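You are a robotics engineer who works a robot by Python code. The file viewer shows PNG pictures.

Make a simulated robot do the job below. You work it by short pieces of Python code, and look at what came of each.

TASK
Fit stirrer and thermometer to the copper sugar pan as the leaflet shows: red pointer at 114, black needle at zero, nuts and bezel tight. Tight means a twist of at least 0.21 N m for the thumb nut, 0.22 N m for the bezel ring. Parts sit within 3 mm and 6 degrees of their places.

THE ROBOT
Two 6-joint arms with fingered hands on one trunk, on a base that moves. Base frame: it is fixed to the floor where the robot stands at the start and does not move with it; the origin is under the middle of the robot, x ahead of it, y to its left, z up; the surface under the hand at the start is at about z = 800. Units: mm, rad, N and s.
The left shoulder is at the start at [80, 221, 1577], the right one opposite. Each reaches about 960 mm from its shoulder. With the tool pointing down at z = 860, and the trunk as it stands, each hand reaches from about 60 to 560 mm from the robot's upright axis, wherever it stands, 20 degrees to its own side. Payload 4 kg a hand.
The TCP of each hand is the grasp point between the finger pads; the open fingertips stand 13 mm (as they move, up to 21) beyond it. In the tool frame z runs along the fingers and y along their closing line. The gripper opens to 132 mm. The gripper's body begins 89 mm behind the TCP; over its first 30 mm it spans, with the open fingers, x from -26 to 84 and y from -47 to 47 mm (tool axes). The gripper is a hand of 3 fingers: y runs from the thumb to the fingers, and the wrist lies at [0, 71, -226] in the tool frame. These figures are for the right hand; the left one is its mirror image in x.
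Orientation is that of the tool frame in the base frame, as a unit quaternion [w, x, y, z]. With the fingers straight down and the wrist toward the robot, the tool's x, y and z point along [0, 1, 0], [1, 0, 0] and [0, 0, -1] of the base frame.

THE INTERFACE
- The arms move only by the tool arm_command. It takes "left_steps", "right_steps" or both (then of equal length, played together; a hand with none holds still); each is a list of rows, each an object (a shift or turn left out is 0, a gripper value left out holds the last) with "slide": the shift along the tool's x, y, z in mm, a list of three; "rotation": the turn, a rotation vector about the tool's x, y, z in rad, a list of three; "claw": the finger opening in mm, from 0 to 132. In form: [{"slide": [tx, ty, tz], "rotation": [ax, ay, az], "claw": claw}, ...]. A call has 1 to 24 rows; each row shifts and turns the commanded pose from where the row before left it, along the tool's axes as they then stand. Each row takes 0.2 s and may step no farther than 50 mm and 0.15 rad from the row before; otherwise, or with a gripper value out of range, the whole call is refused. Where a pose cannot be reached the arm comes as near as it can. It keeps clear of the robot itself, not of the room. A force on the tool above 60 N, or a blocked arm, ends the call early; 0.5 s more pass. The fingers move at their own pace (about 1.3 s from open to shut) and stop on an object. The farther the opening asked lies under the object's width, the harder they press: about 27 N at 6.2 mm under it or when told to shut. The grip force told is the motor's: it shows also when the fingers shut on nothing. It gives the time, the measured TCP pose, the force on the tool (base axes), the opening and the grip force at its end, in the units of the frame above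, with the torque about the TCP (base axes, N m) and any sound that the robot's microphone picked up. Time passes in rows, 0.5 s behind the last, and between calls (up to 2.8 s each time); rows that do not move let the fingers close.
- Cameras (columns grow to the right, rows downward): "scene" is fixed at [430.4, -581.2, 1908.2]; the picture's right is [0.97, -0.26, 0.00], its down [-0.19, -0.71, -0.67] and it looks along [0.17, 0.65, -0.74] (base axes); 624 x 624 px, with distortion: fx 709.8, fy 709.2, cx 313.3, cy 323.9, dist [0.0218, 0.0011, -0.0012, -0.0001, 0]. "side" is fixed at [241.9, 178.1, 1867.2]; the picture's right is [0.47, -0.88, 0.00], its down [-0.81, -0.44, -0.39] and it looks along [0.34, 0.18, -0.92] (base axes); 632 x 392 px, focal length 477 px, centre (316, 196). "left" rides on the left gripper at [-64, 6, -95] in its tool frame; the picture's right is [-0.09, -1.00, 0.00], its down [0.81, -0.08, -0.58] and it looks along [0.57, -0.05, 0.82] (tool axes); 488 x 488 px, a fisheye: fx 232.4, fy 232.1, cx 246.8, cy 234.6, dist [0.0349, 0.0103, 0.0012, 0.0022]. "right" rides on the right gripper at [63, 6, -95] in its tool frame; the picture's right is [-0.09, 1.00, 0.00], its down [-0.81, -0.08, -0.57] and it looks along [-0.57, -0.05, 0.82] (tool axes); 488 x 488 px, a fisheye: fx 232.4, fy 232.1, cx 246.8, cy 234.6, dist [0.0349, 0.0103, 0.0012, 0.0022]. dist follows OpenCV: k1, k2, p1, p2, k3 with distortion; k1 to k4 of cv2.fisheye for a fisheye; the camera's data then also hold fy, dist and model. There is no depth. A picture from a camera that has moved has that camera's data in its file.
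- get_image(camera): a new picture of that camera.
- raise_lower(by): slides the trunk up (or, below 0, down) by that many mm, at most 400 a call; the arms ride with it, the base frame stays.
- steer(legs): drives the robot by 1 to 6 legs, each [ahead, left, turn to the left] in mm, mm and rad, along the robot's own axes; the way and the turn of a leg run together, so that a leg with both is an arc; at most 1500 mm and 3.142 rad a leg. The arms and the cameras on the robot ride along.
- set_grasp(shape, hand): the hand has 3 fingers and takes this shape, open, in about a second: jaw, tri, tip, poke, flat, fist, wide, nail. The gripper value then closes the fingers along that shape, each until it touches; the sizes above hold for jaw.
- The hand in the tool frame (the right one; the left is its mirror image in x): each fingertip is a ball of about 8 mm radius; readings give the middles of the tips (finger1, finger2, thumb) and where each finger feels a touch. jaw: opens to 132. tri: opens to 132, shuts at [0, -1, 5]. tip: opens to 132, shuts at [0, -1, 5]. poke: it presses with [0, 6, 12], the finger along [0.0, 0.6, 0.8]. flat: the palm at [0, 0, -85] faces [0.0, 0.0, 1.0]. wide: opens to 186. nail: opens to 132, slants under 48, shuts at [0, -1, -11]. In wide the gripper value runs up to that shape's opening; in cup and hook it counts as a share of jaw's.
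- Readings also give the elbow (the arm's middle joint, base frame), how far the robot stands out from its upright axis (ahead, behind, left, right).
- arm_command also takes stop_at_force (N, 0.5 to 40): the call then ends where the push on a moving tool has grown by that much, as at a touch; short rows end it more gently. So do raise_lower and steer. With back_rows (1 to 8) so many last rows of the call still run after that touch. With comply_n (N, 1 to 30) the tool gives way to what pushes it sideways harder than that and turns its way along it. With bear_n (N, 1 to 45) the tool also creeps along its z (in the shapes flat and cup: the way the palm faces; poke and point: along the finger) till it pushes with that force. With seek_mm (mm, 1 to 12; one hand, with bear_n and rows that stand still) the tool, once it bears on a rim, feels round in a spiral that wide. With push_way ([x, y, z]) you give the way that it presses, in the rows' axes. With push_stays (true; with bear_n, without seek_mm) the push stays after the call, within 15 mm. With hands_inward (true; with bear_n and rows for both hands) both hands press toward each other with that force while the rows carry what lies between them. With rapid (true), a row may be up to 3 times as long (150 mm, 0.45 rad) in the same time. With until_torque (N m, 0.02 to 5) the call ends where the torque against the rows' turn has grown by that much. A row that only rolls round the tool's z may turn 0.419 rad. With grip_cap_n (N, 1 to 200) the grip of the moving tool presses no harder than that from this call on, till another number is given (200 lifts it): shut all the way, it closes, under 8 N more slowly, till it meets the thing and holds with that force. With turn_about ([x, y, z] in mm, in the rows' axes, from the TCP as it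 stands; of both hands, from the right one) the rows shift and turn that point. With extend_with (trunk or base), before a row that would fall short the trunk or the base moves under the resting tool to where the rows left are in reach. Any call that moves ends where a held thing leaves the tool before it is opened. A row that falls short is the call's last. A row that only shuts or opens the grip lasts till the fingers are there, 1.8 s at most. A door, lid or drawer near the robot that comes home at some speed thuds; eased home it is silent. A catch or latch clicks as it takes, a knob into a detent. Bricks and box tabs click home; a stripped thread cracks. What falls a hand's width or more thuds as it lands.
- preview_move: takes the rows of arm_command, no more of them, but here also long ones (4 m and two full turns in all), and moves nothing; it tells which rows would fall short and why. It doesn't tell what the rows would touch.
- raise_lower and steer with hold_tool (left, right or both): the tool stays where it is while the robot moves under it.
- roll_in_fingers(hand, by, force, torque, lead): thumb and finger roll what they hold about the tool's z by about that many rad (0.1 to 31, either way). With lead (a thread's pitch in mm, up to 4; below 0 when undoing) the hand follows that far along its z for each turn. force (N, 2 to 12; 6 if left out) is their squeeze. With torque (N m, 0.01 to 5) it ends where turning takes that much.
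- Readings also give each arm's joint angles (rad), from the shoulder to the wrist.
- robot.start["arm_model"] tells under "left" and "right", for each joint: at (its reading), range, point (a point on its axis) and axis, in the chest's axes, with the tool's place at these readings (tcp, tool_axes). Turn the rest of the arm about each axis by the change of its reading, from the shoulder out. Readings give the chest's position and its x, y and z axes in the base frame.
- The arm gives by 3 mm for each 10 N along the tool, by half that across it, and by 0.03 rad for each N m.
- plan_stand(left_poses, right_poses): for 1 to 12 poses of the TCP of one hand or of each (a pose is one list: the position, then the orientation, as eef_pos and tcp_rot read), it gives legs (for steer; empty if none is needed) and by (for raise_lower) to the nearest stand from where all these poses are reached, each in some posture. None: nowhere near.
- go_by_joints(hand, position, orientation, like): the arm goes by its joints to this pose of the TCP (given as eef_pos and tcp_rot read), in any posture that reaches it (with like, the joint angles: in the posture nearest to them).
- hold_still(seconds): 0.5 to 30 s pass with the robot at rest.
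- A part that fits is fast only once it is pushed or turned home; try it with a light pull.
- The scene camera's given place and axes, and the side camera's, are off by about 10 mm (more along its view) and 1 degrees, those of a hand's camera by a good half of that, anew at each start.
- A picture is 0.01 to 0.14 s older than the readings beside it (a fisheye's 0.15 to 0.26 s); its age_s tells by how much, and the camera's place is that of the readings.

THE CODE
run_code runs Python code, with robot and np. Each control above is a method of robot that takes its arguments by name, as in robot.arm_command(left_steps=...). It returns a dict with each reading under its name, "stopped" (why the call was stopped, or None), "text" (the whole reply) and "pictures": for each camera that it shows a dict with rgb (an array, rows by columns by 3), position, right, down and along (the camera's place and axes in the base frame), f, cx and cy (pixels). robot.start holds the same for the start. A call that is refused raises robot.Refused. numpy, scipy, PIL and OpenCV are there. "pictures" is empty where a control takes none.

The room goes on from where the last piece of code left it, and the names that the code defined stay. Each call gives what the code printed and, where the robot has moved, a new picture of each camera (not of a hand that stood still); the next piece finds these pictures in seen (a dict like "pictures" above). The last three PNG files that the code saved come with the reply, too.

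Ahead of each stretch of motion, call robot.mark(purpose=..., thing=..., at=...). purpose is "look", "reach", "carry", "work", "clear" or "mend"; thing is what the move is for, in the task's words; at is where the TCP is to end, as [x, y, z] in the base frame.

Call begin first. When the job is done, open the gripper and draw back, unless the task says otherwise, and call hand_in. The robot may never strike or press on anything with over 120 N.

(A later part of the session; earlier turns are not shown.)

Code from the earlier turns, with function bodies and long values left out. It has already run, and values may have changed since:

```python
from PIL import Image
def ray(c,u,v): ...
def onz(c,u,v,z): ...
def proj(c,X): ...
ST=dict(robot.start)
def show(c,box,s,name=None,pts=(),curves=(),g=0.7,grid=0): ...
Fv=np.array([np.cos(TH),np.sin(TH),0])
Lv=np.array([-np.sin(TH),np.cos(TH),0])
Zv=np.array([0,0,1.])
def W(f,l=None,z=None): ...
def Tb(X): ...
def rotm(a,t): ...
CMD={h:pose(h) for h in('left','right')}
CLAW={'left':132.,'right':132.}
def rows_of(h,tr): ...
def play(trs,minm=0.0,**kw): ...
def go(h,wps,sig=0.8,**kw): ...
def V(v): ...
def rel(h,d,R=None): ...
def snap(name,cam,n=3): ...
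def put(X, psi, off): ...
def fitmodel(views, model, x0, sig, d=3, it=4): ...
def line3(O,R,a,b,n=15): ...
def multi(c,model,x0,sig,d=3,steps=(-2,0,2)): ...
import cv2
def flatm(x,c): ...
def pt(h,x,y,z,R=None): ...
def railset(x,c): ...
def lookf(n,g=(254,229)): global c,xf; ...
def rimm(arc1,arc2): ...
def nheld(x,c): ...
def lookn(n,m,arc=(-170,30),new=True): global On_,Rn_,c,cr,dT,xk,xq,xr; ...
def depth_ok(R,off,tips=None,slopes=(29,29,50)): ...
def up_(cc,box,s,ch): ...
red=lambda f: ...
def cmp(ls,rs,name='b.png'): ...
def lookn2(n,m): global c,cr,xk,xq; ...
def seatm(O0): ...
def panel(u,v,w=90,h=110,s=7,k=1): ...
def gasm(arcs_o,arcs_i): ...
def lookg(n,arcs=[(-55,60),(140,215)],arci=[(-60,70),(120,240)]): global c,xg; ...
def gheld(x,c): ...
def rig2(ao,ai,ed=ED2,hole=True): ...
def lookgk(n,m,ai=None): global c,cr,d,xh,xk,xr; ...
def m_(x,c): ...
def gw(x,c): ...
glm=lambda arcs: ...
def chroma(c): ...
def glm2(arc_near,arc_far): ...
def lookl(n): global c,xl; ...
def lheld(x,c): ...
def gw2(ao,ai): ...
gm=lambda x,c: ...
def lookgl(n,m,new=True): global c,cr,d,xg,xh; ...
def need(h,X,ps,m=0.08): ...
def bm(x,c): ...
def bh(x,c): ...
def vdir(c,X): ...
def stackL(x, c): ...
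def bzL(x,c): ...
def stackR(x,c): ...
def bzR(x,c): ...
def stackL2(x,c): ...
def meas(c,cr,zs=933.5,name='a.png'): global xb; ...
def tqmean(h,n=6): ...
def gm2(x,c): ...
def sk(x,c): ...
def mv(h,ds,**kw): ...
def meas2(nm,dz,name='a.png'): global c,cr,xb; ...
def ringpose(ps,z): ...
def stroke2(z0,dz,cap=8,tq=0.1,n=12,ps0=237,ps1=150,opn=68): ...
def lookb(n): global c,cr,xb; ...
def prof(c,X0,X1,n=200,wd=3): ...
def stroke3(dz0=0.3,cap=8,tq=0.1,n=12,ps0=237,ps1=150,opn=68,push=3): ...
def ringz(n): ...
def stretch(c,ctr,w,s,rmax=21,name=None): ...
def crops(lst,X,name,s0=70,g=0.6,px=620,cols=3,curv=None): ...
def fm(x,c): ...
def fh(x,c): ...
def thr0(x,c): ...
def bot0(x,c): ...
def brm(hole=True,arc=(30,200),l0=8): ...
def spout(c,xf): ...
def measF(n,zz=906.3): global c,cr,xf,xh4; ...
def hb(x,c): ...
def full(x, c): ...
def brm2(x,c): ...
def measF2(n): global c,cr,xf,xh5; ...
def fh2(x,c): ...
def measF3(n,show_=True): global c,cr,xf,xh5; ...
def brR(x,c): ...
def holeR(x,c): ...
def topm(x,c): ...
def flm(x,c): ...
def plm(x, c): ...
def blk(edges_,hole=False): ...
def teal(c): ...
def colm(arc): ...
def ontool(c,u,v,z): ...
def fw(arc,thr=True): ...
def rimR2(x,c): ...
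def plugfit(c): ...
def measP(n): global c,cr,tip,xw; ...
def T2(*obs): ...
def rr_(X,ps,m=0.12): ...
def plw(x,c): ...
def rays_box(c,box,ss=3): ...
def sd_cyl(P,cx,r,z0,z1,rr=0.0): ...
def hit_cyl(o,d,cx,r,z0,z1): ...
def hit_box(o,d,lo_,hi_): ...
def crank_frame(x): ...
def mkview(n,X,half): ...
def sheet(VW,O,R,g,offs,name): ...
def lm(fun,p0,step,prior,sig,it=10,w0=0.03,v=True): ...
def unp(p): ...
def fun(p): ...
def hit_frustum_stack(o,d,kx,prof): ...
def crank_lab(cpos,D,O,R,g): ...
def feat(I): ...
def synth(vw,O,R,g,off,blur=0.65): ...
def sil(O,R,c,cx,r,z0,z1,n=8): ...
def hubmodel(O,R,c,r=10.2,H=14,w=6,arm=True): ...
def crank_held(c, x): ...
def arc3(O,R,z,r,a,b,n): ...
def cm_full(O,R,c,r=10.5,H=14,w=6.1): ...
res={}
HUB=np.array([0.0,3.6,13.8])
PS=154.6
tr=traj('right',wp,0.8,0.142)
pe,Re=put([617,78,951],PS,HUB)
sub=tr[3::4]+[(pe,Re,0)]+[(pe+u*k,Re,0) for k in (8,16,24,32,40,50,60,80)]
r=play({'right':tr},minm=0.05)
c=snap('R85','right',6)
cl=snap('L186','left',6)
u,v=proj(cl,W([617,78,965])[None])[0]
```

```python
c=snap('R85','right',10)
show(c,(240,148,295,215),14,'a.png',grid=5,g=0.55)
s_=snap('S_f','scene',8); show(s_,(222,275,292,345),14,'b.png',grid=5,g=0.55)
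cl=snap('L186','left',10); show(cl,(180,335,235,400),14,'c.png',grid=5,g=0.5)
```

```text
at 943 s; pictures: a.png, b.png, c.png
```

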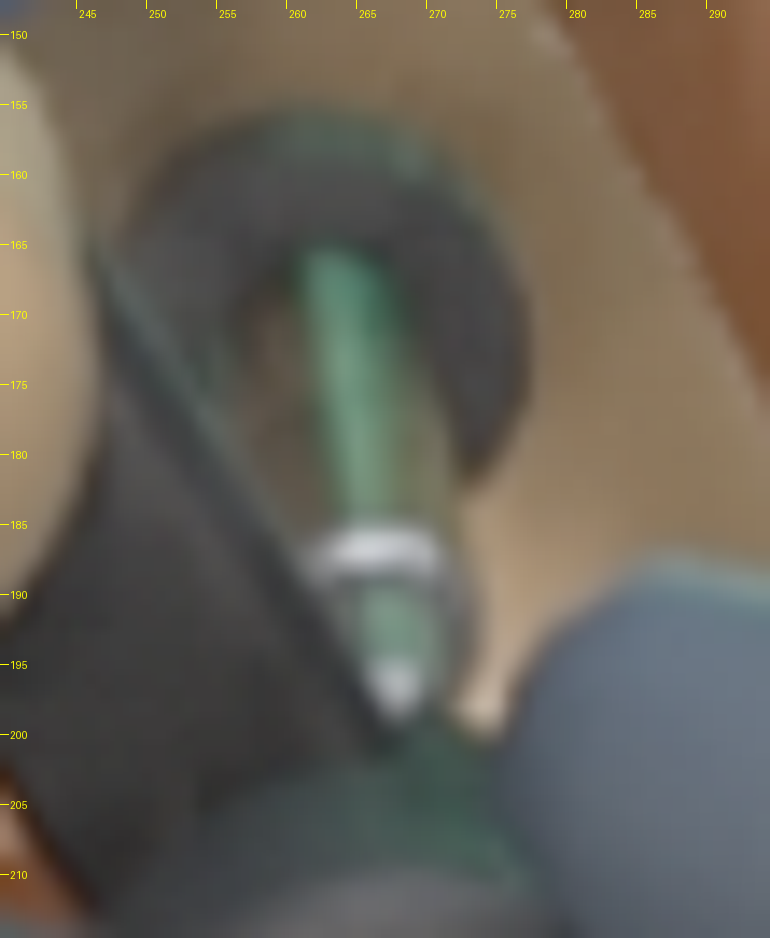

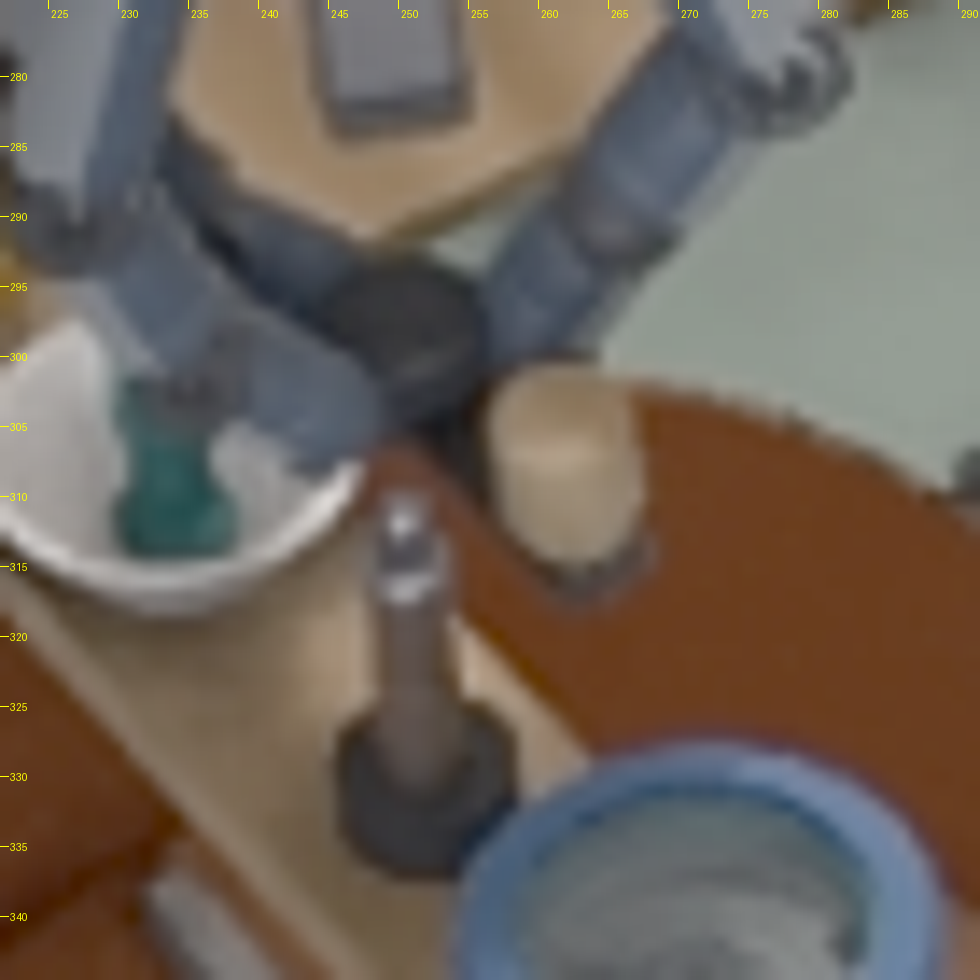

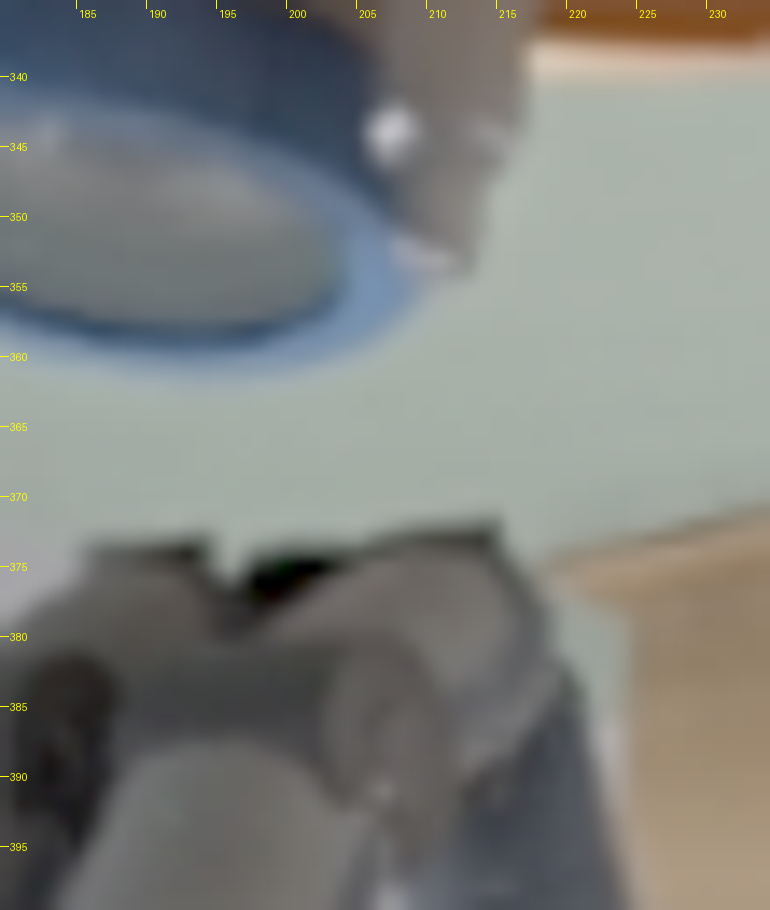

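```python
c=V('R85'); RTb=np.stack([Fv,Lv,Zv],1)
def asm(x,c):  # f,l of pan axis, dz, yaw, bezel df, dl, bush df, dl
    O=W([x[0],x[1],x[2]]); B=RTb@rotm(np.array([0,0,1.]),np.radians(x[3]))
    m=[arc3(O+B@np.array([x[4],-61.5+x[5],0]),B,938.5,31.6,60,240,1)] if 0 else []
    m+=[arc3(O+B@np.array([x[6],x[7],0]),B,914.8,13,160,215,10),arc3(O+B@np.array([x[6],x[7],0]),B,905.3,13,215,290,10)]
    m+=[line3(O,B,(-22,-30,905.3),(-22,10,905.3),20),line3(O,B,(-22,-135,905.3),(-22,-95,905.3),15),line3(O,B,(22,-135,905.3),(22,-105,905.3),15)]
    m+=[arc3(O+B@np.array([x[4],x[5],0]),B,886,100.5,150,245,30),arc3(O+B@np.array([x[4],x[5],0]),B,886,100.5,-55,10,25)]
    return m
x,sd,cv=fitmodel([c],asm,[617,78,0,0.6,0,0,0,0],[3,3,3,2,1,1,.5,.5],d=3.5,it=5); print(x.round(2),sd.round(2))
show(c,(140,0,380,240),5,'a.png',curves=cv[0],g=0.6)
md=lambda x,c: cm_full(*crank_held(c,x),c)
s,xh,sd,cv2_=multi(c,md,res['R84'],[1,1,0.3,2,2,2],d=2,steps=(0,)); print(s,xh.round(2),sd.round(2))
pT,RT_=c['tool']
hubb=crank_held(c,xh)[0]; print('hub bottom',Tb(hubb))
# pin and shoulder overlays
for nm,uv,z in (('shoulder',(266.3,192.0),951.5),('shaft at bushing',(262.5,171),914.8)): print(nm,Tb(onz(c,*uv,z)))
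cl=V('L186')
print('pin top (left cam)',Tb(onz(cl,210.3,353,963.5)),'shoulder',Tb(onz(cl,211.5,344.3,951.5)))
tips=np.array(ST['right_fingertips']); print(tips)
P=[pT+RT_@(t+np.array([0,0,8.5])) for t in tips]; print(proj(cl,np.array(P)), proj(cl,hubb[None]))
```

```text
[616.33  81.65  -3.56   1.48   2.24   0.27   0.19   0.04] [0.13 0.46 0.28 0.07 0.16 0.5  0.18 0.45]
0.45331051869679745 [-0.07  3.67 -1.05 27.13  0.27  0.57] [0.16 0.08 0.22 0.2  0.31 0.36]
hub bottom [617.1   78.16 985.85]
shoulder [615.28  80.8  951.5 ]
shaft at bushing [614.78  78.92 914.8 ]
pin top (left cam) [616.49  83.62 963.5 ] shoulder [617.92  81.88 951.5 ]
[[ 12.4  15.2   5.3]
 [-11.2  12.8   4.5]
 [  0.3 -13.9   4.4]]
[[189.62 369.81]
 [210.54 369.24]
 [213.96 379.2 ]] [[205.91 373.58]]
at 943 s; pictures: a.png
```

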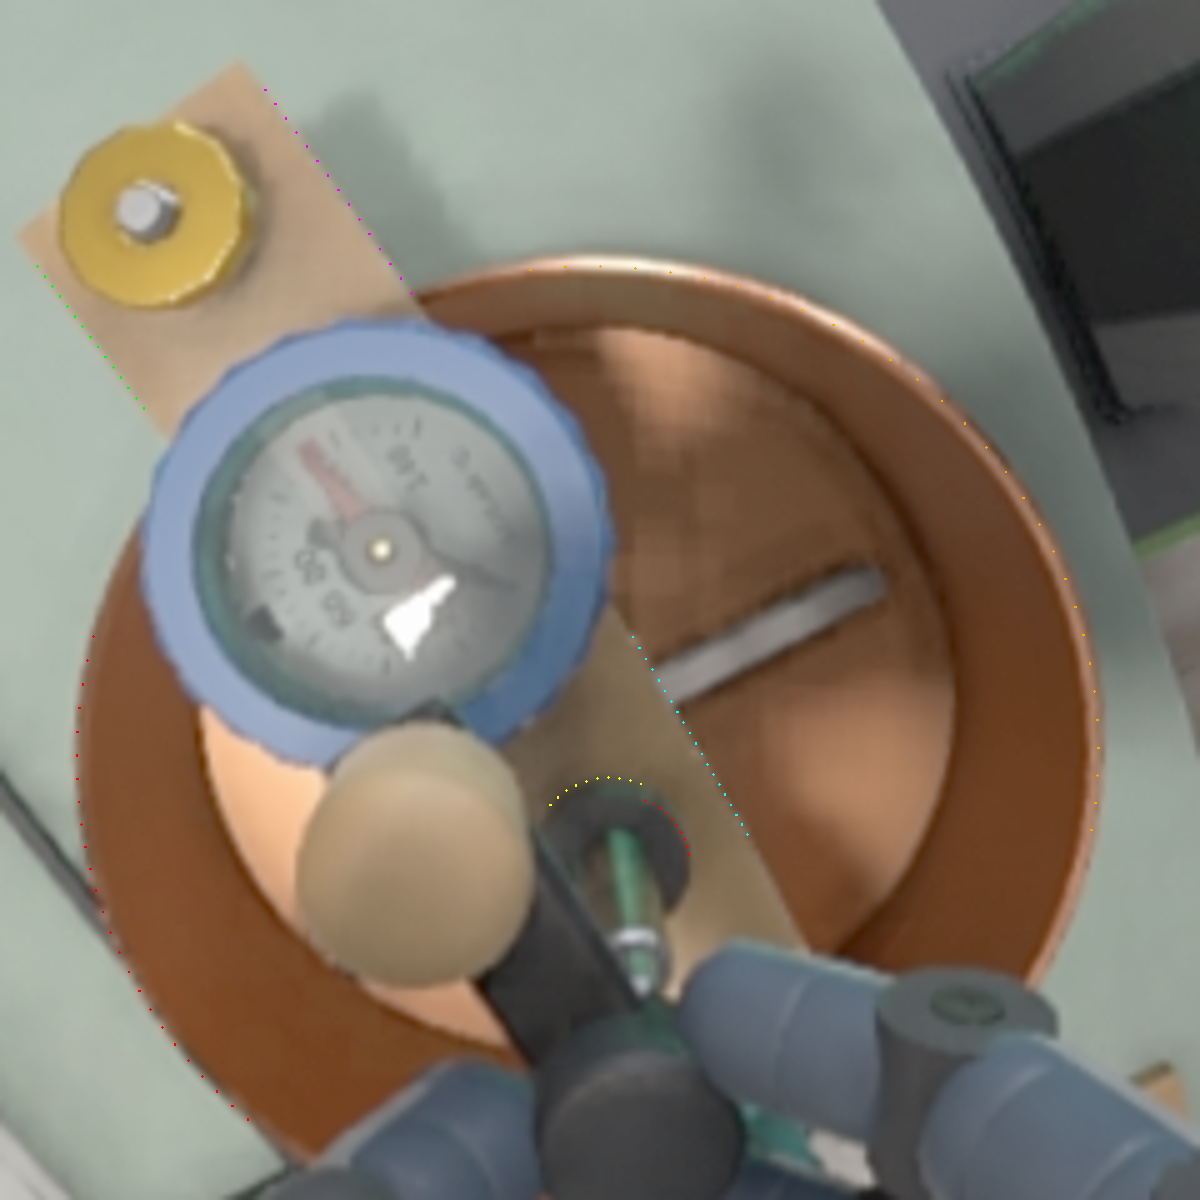

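```python
def shaft_m(x,c,dz=-3.6,top=True):  # f,l at the shoulder; f,l at the bushing; r
    A=W([x[2],x[3],914.8+dz]); Bq=W([x[0],x[1],951.5+dz]); z=(Bq-A)/np.linalg.norm(Bq-A); xx=Fv-z*(Fv@z); xx/=np.linalg.norm(xx); R=np.stack([xx,np.cross(z,xx),z],1)
    s,a,b=sil(A,R,c,0,x[4],3,35,12)
    return A,R,s,a,b
def md_r(x,c):
    A,R,s,a,b=shaft_m(x,c); s2,a2,b2=sil(A,R,c,0,x[4],1,12,6)
    return [s[1],s2[0],arc3(A,R,0,x[4],a-70,a+70,12),arc3(A,R,35.7,x[4],a-30,a+30,8),arc3(A,R,36.7,x[4]-0.4,a-130,a-80,6),arc3(A,R,36.7,3.5,a-30,a+30,5)]
x,sd,cv=fitmodel([c],md_r,[616,82,616,81.3,6],[1.5,1.5,1,1,0.3],d=1.8,it=4); print(x.round(2),sd.round(2))
im1=show(c,(240,148,295,215),14,None,grid=5,g=0.55,curves=cv[0])
def md_l(x,c):
    A,R,s,a,b=shaft_m(x,c,0); s2,a2,b2=sil(A,R,c,0,3.5,40,46.5,5)
    return s+s2
xl,sd,cv=fitmodel([cl],md_l,[617.5,81,617.5,80,6],[1.5,1.5,1,1,0.3],d=1.8,it=4); print(xl.round(2),sd.round(2))
im2=show(cl,(185,305,240,372),14,None,grid=5,g=0.55,curves=cv[0])
im=Image.new('RGB',(im1.width*2,im1.height)); im.paste(im1,(0,0)); im.paste(im2,(im1.width,0)); im.save('a.png')
```

```text
[616.13  83.27 616.69  80.92   5.8 ] [0.23 0.15 0.21 0.29 0.14]
[618.21  81.38 618.79  80.9    6.23] [0.78 1.26 0.56 0.86 0.13]
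at 943 s; pictures: a.png
```

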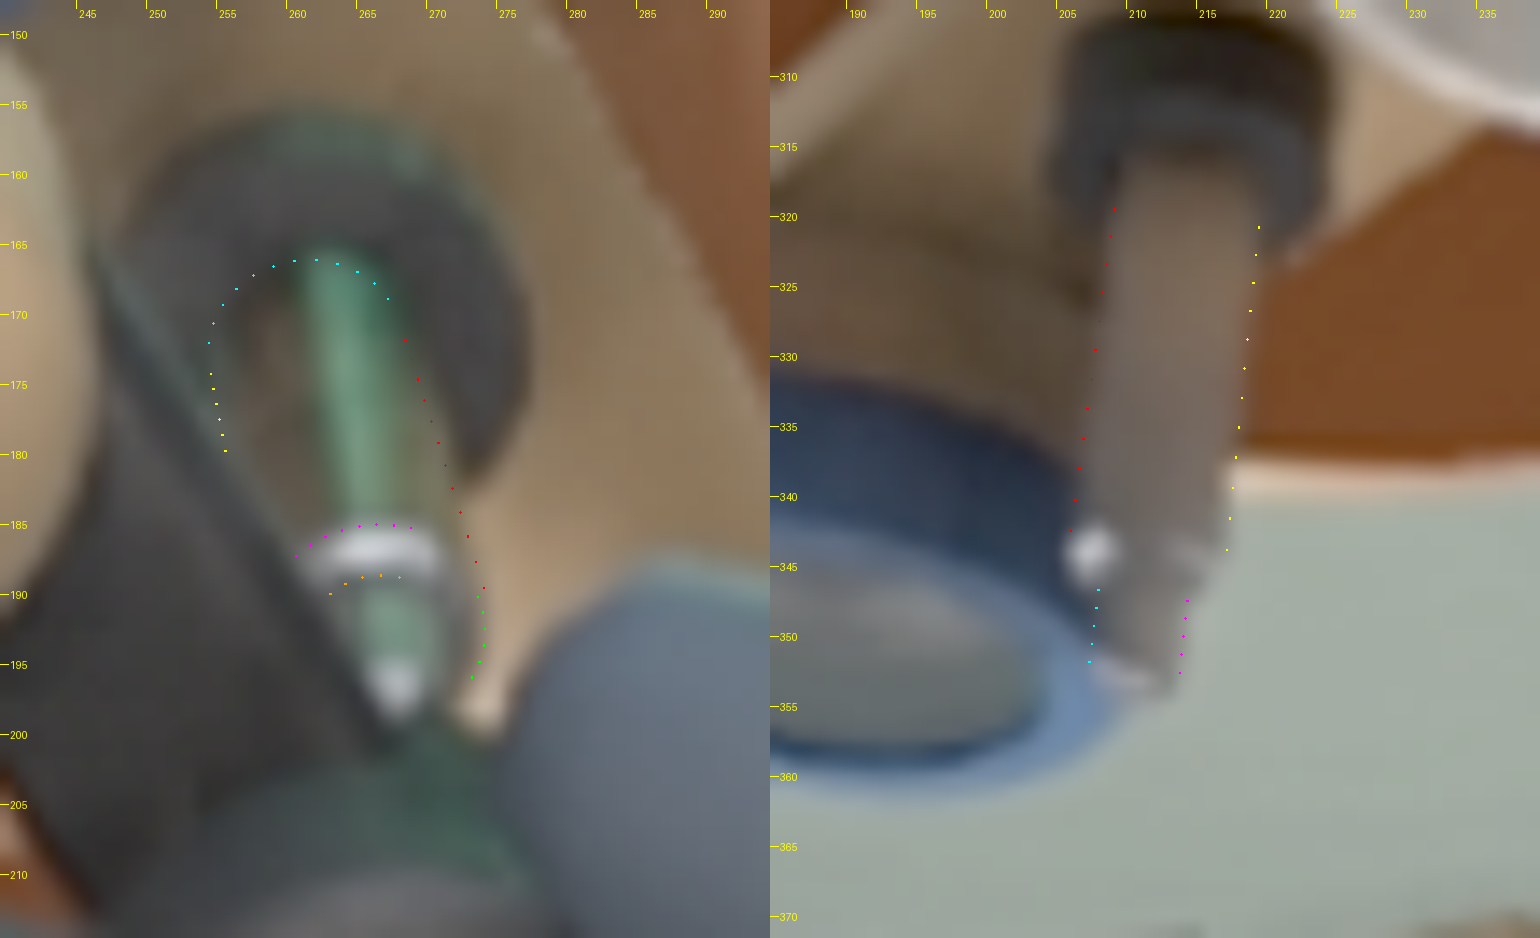

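```python
go('right',[rel('right',[-1,5,-12])+(8,),rel('right',[-1,5,-22.5])+(6,)])
c=snap('R86','right',8); cl=snap('L187','left',8)
x,sd,cv=fitmodel([c],asm,[616.3,81.6,-3.5,1.4,2,0,0,0],[3,3,3,2,1,1,.5,.5],d=3.5,it=5); print(x.round(2),sd.round(2))
md=lambda x,c: cm_full(*crank_held(c,x),c)
s,xh2,sd,cvh=multi(c,md,xh,[1,1,0.3,2,2,2],d=2,steps=(0,)); print(s,xh2.round(2)); hubb=crank_held(c,xh2)[0]; print('hub bottom',Tb(hubb))
im1=show(c,(235,160,305,245),11,None,grid=5,g=0.55,curves=cv[0])
im2=show(cl,(178,310,248,395),11,None,grid=5,g=0.55)
im=Image.new('RGB',(im1.width*2,im1.height)); im.paste(im1,(0,0)); im.paste(im2,(im1.width,0)); im.save('a.png')
pT,RT_=c['tool']; P=[pT+RT_@(t+np.array([0,0,8.5]))+Zv*3.6 for t in tips]; print(proj(cl,np.array(P)), proj(cl,hubb[None]+Zv*3.6))
```

```text
right T [617.4  82.7 977.7] psi 154.2 tilt 0.1 d_cmd [-1.8  1.3  1.4] 0.4 deg F [0.8 0.4 0.9] Tq [-0.03 -0.03 -0.02] gap 13.1 grip 9.5
[616.38  80.25  -3.36   1.63   3.43  -0.94   0.42   0.2 ] [0.11 0.46 0.19 0.07 0.14 0.48 0.16 0.45]
0.6041185606686456 [ 0.58  3.83 -1.76 26.91 -0.27  2.33]
hub bottom [616.11  82.52 964.07]
[[193.68 352.05]
 [214.14 350.74]
 [217.1  362.26]] [[209.06 356.65]]
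at 945 s; pictures: scene, right, side, a.png
```

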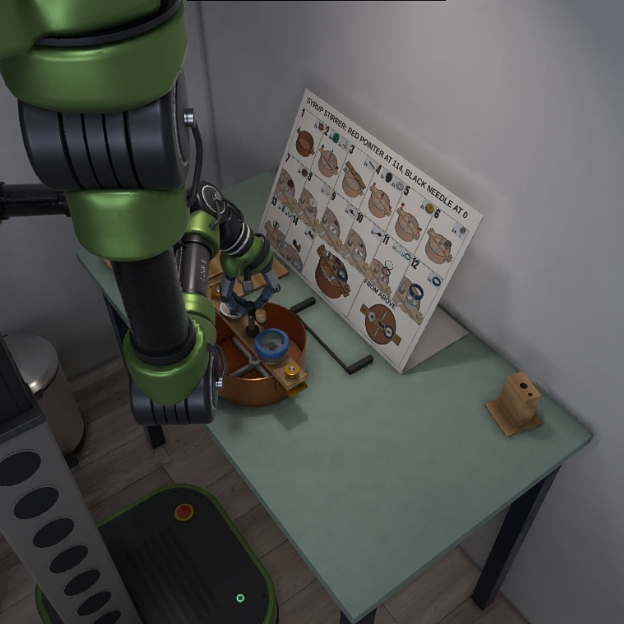

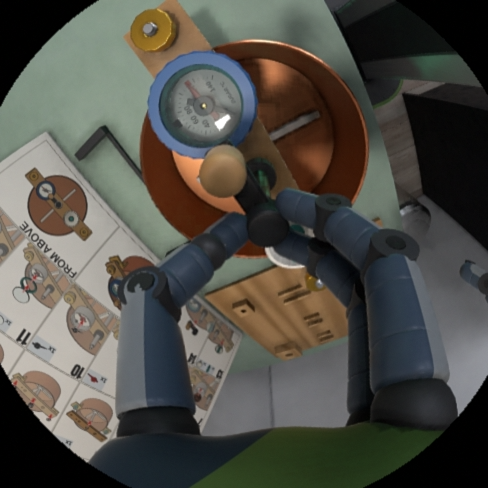

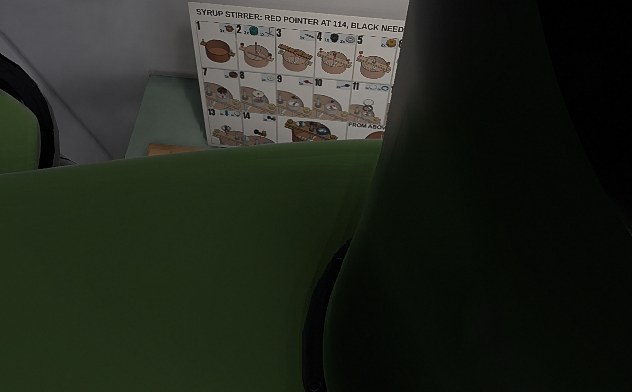

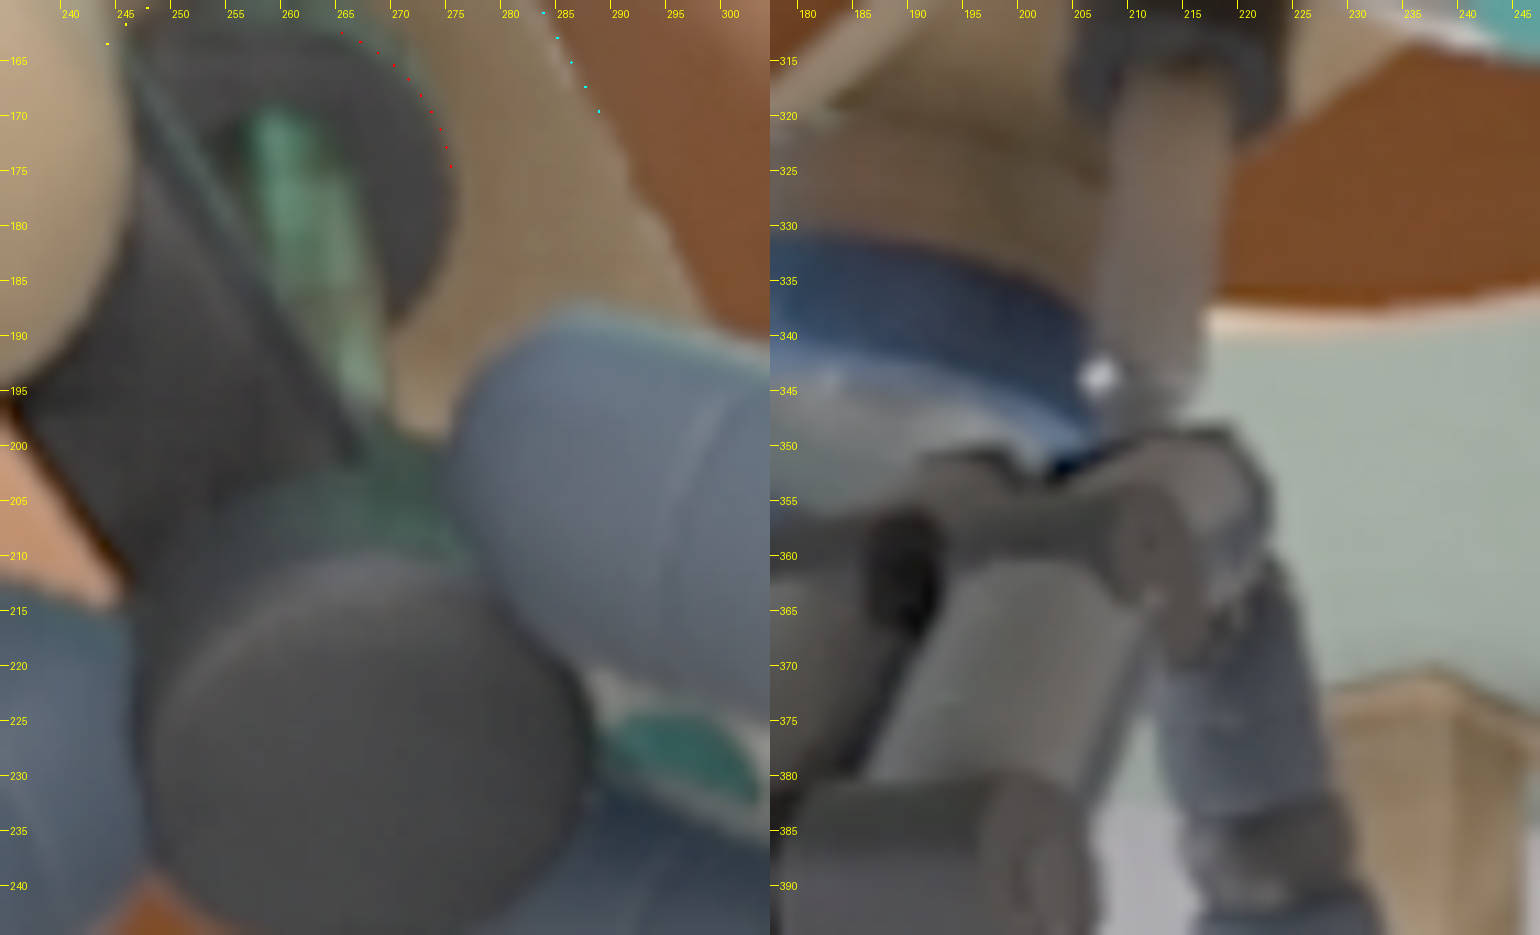

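```python
keep=CMD['right']
r=mv('right',[[0,0,-2]]*9,stop_at_force=2.5); print(r['text'].split('\n')[0]); print(r['stopped'])
c=snap('R87','right',8); cl=snap('L188','left',8)
im1=show(c,(195,135,305,255),8,None,grid=10,g=0.55)
im2=show(cl,(178,300,260,390),10,None,grid=5,g=0.55)
im=Image.new('RGB',(im1.width+im2.width,im1.height)); im.paste(im1,(0,0)); im.paste(im2,(im1.width,0)); im.save('a.png'); print(ST['right_touch'])
```

```text
STOPPED: stopped in row 3 (right hand): the force on the tool changed by as much as was asked; the commanded pose now lies on the row's line, as far along as the tool got
right T [618.5  81.  977.2] psi 154.2 tilt 0.1 d_cmd [0. 0. 0.] 0.0 deg F [ 0.2  0.5 -1. ] Tq [-0.05  0.    0.  ] gap 13.3 grip 11.3
clock: 945.7
stopped in row 3 (right hand): the force on the tool changed by as much as was asked; the commanded pose now lies on the row's line, as far along as the tool got
[[8.3, 10.4, 2.4], [-8.4, 8.5, 2.7], [0.0, -8.0, 2.4]]
at 946 s; pictures: scene, side, a.png
```

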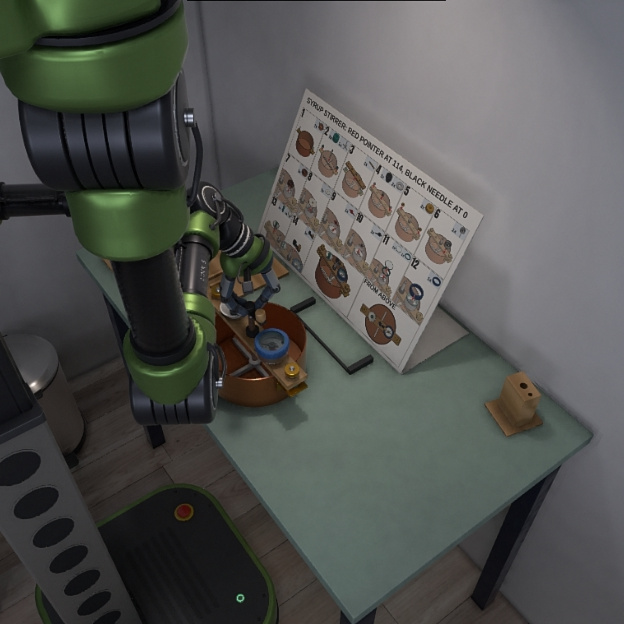

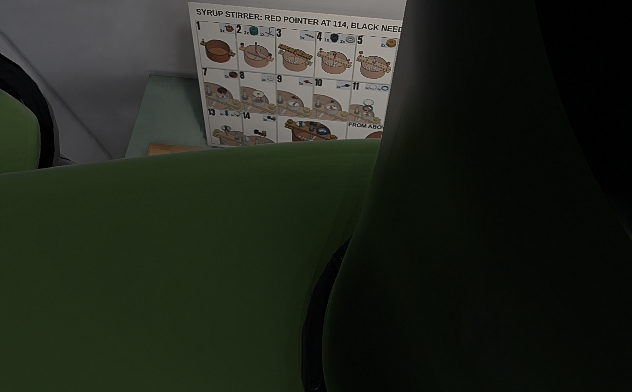

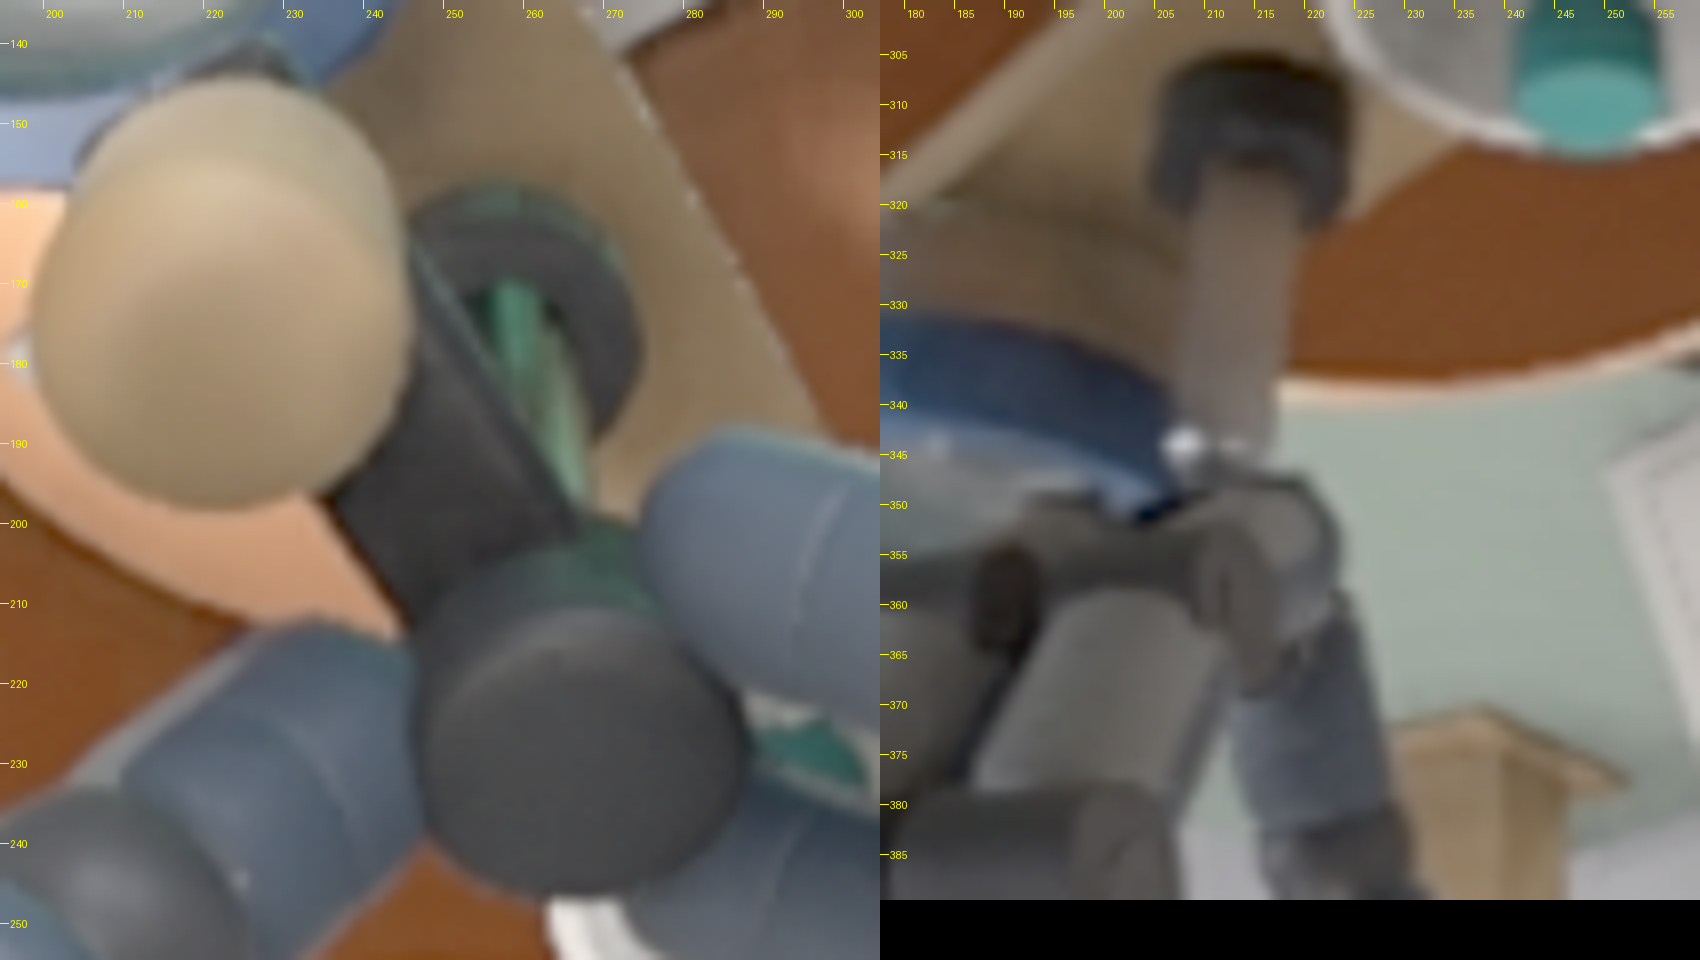

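```python
def report(n,nl,xh0):
    c=V(n); cl=V(nl)
    md=lambda x,c: cm_full(*crank_held(c,x),c)
    s,xh_,sd,cvh=multi(c,md,xh0,[1,1,0.5,2,2,2],d=2,steps=(0,)); O,R=crank_held(c,xh_); print(n,'in hand',round(s,2),xh_.round(2),'hub bottom',Tb(O))
    Rv=RTb
    s_,a,b=sil(O,Rv,c,0,6,-48,-12,12)
    cur=[proj(c,s_[0][0]),proj(c,s_[1][0]),proj(c,arc3(O,Rv,-48.7,6,a-90,a+90,14)[0]),proj(c,arc3(O,Rv,-48.7,13,0,360,40)[0]),proj(c,arc3(O,R,0,10.5,a-90,a+90,20)[0])]
    return show(c,(235,150,300,255),9,None,grid=5,g=0.5,curves=cur+cvh[0][:2]),xh_
im1,xa=report('R86','L187',xh2); im2,xb=report('R87','L188',xh2)
im=Image.new('RGB',(im1.width*2,im1.height)); im.paste(im1,(0,0)); im.paste(im2,(im1.width,0)); im.save('a.png')
```

```text
R86 in hand 0.68 [ 1.13  3.86 -2.6  26.81 -0.74  2.85] hub bottom [615.98  81.92 964.91]
R87 in hand 0.67 [ 1.3   3.61 -3.18 26.49 -1.69  2.4 ] hub bottom [615.26  80.99 966.4 ]
at 946 s; pictures: a.png
```

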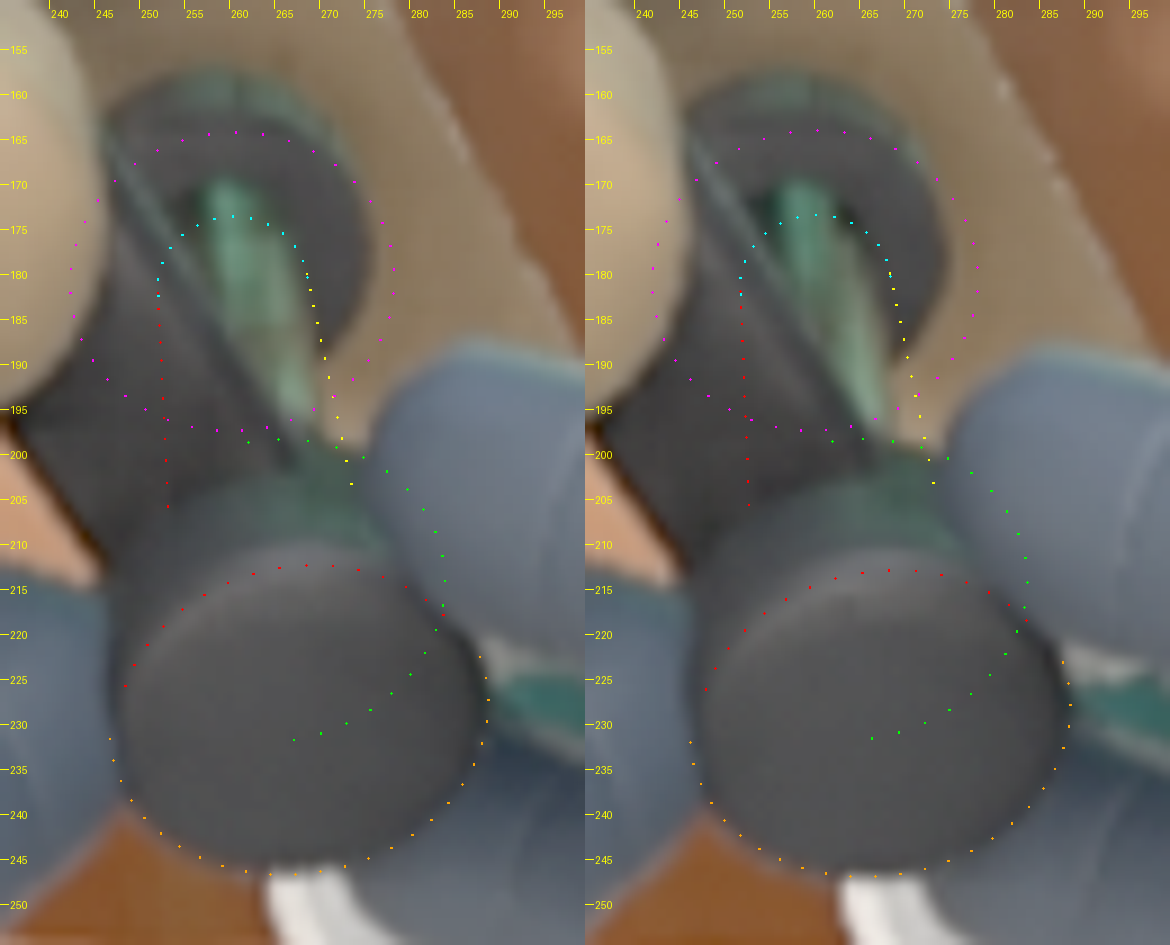

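```python
cA=V('L186'); cB=V('L188'); cR=V('R85')
O,R=crank_held(cR,[0.3,3.7,-1.3,27,0,1]); O=O+Zv*3.0
s_,a,b=sil(O,R,cA,0,10.5,0,14,8)
cur=[proj(cA,s_[0][0]),proj(cA,s_[1][0]),proj(cA,arc3(O,R,0,10.5,a-90,a+90,20)[0]),proj(cA,line3(O,R,[9,-6,0],[45,-6,0])[0]),proj(cA,line3(O,R,[9,6,0],[45,6,0])[0])]
im1=show(cA,(180,335,225,392),16,None,grid=5,g=0.45,curves=cur); im2=show(cA,(180,335,225,392),16,None,grid=5,g=0.45); 
im=Image.new('RGB',(im1.width*2,im1.height)); im.paste(im1,(0,0)); im.paste(im2,(im1.width,0)); im.save('a.png')
print(Tb(O),proj(cA,O[None]))
# fit the rigid shift of the fingers between the two left pictures
def tm(cA,cB,uv,guess,hw=5):
    g1=np.sqrt(cA['f32'].mean(2)); g2=np.sqrt(cB['f32'].mean(2)); yy,xx=np.mgrid[-hw:hw+1,-hw:hw+1].astype(np.float32)
    def pat(g,u,v): a=cv2.remap(g.astype(np.float32),xx+np.float32(u),yy+np.float32(v),cv2.INTER_CUBIC); a=a-a.mean(); return a/np.linalg.norm(a)
    A=pat(g1,*uv); best=max(((A*pat(g2,guess[0]+i,guess[1]+j)).sum(),guess[0]+i,guess[1]+j) for i in np.arange(-3,3.01,0.125) for j in np.arange(-3,3.01,0.125)); return best
pT,RT_=cR['tool']
for uv,gs in (((184,386),(190,359)),((207,385),(213,357)),((214,379),(219,354))):
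    s,u,v=tm(cA,cB,uv,gs); print(uv,round(s,2),u,v)
    # lateral change at the depth of that point
    for dist in (235,250):
        Pa=cA['position']+ray(cA,*uv)*dist; hz=np.linalg.norm((Pa-cA['position'])[:2]); d=ray(cB,u,v); Pb=cB['position']+d*(hz-1.0)/np.linalg.norm(d[:2]); dd=Tb(Pb-Pa); print('  ',dist,Tb(Pa).round(0),dd.round(2),'along30 %.2f'%(dd[0]*.866+dd[1]*.5))
```

```text
[617.03  77.78 989.1 ] [[205.34 376.52]]
(184, 386) 0.95 190.125 358.875
   235 [ 592.   83. 1008.] [  1.17   1.7  -28.57] along30 1.86
   250 [ 598.   71. 1003.] [  1.27   1.75 -30.42] along30 1.97
(207, 385) 0.83 213.125 357.0
   235 [ 610.   95. 1004.] [  2.25   2.58 -29.8 ] along30 3.24
   250 [617.  82. 999.] [  2.43   2.69 -31.73] along30 3.45
(214, 379) 0.88 218.75 352.875
   235 [614.  99. 998.] [  1.55   2.22 -28.  ] along30 2.45
   250 [621.  88. 993.] [  1.69   2.31 -29.82] along30 2.62
at 946 s; pictures: a.png
```

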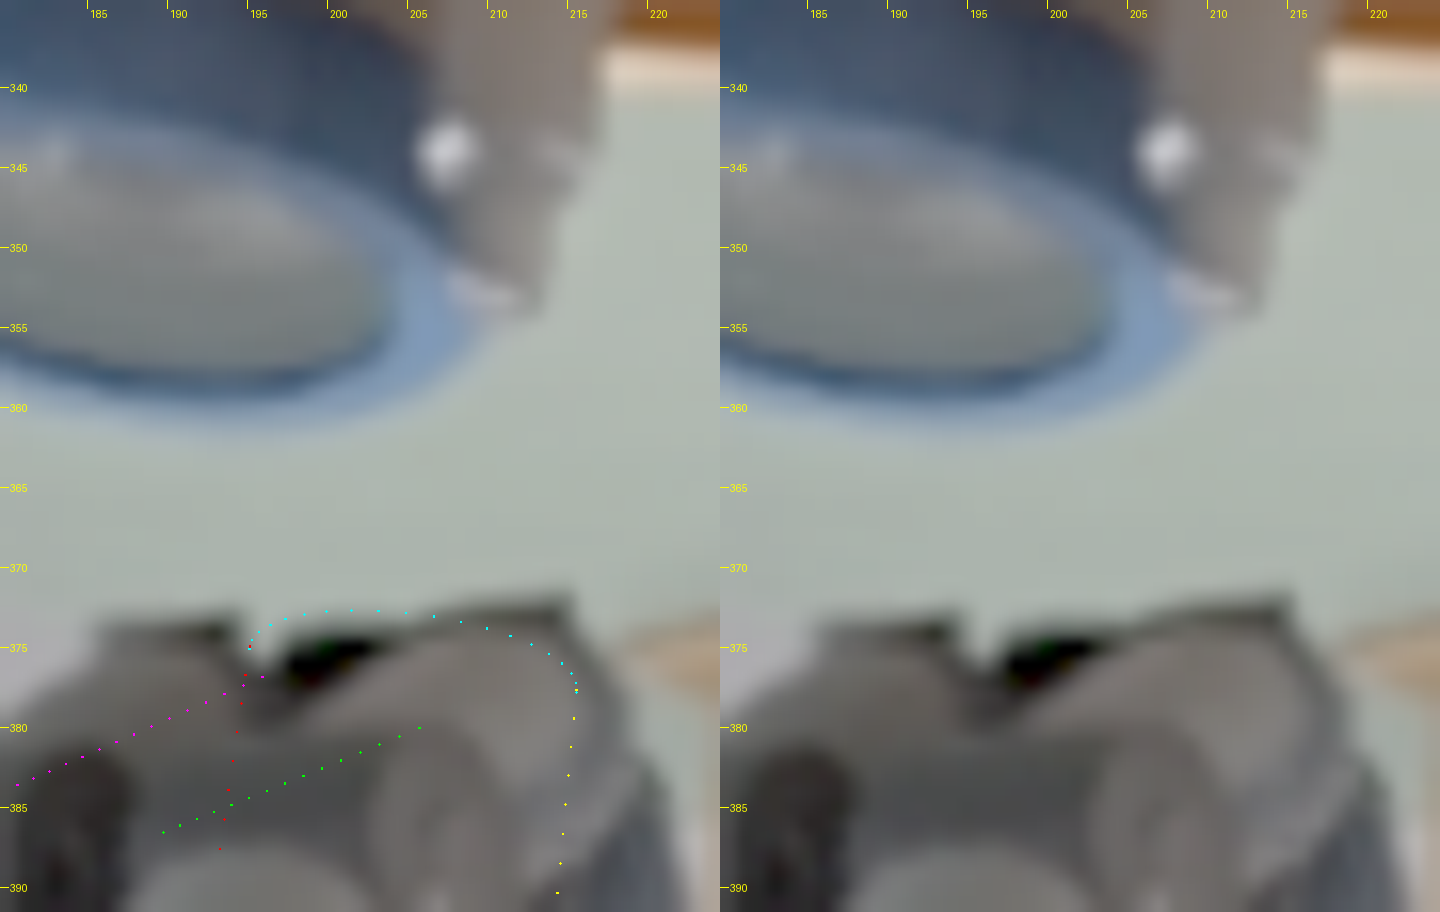

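```python
CMD['right']=(np.r_[keep[0][:2],974.3],keep[1])
mv('right',[[0.2,-0.8,1.0],[0.45,-2.3,0]])
c=snap('R88','right',8); cl=snap('L189','left',8)
im1,xa=report('R88','L189',[0.5,3.7,-1.7,26.8,-0.5,2])
im2=show(cl,(178,300,248,395),10,None,grid=5,g=0.55)
im=Image.new('RGB',(im1.width+im2.width,im1.height)); im.paste(im1,(0,0)); im.paste(im2,(im1.width,0)); im.save('a.png')
def lshift(cA,cB,pts):
    for uv in pts:
        s,u,v=tm(cA,cB,uv,uv); print(uv,round(s,2),round(u-uv[0],2),round(v-uv[1],2))
lshift(cB,cl,((190,359),(213,357),(219,353),(207.5,344)))
```

```text
right T [618.   78.1 978.1] psi 154.2 tilt 0.1 d_cmd [-1.9 -0.3  2.8] 0.4 deg F [0.6 0.6 0.3] Tq [ 0.02  0.   -0.02] gap 13.2 grip 10.0
R88 in hand 0.66 [ 0.93  3.57 -2.71 26.74 -1.31  2.11] hub bottom [616.8   78.74 964.02]
(190, 359) 0.99 -0.62 1.12
(213, 357) 0.99 -0.88 1.38
(219, 353) 0.99 -0.75 1.12
(207.5, 344) 0.93 -0.38 -0.38
at 946 s; pictures: scene, side, a.png
```

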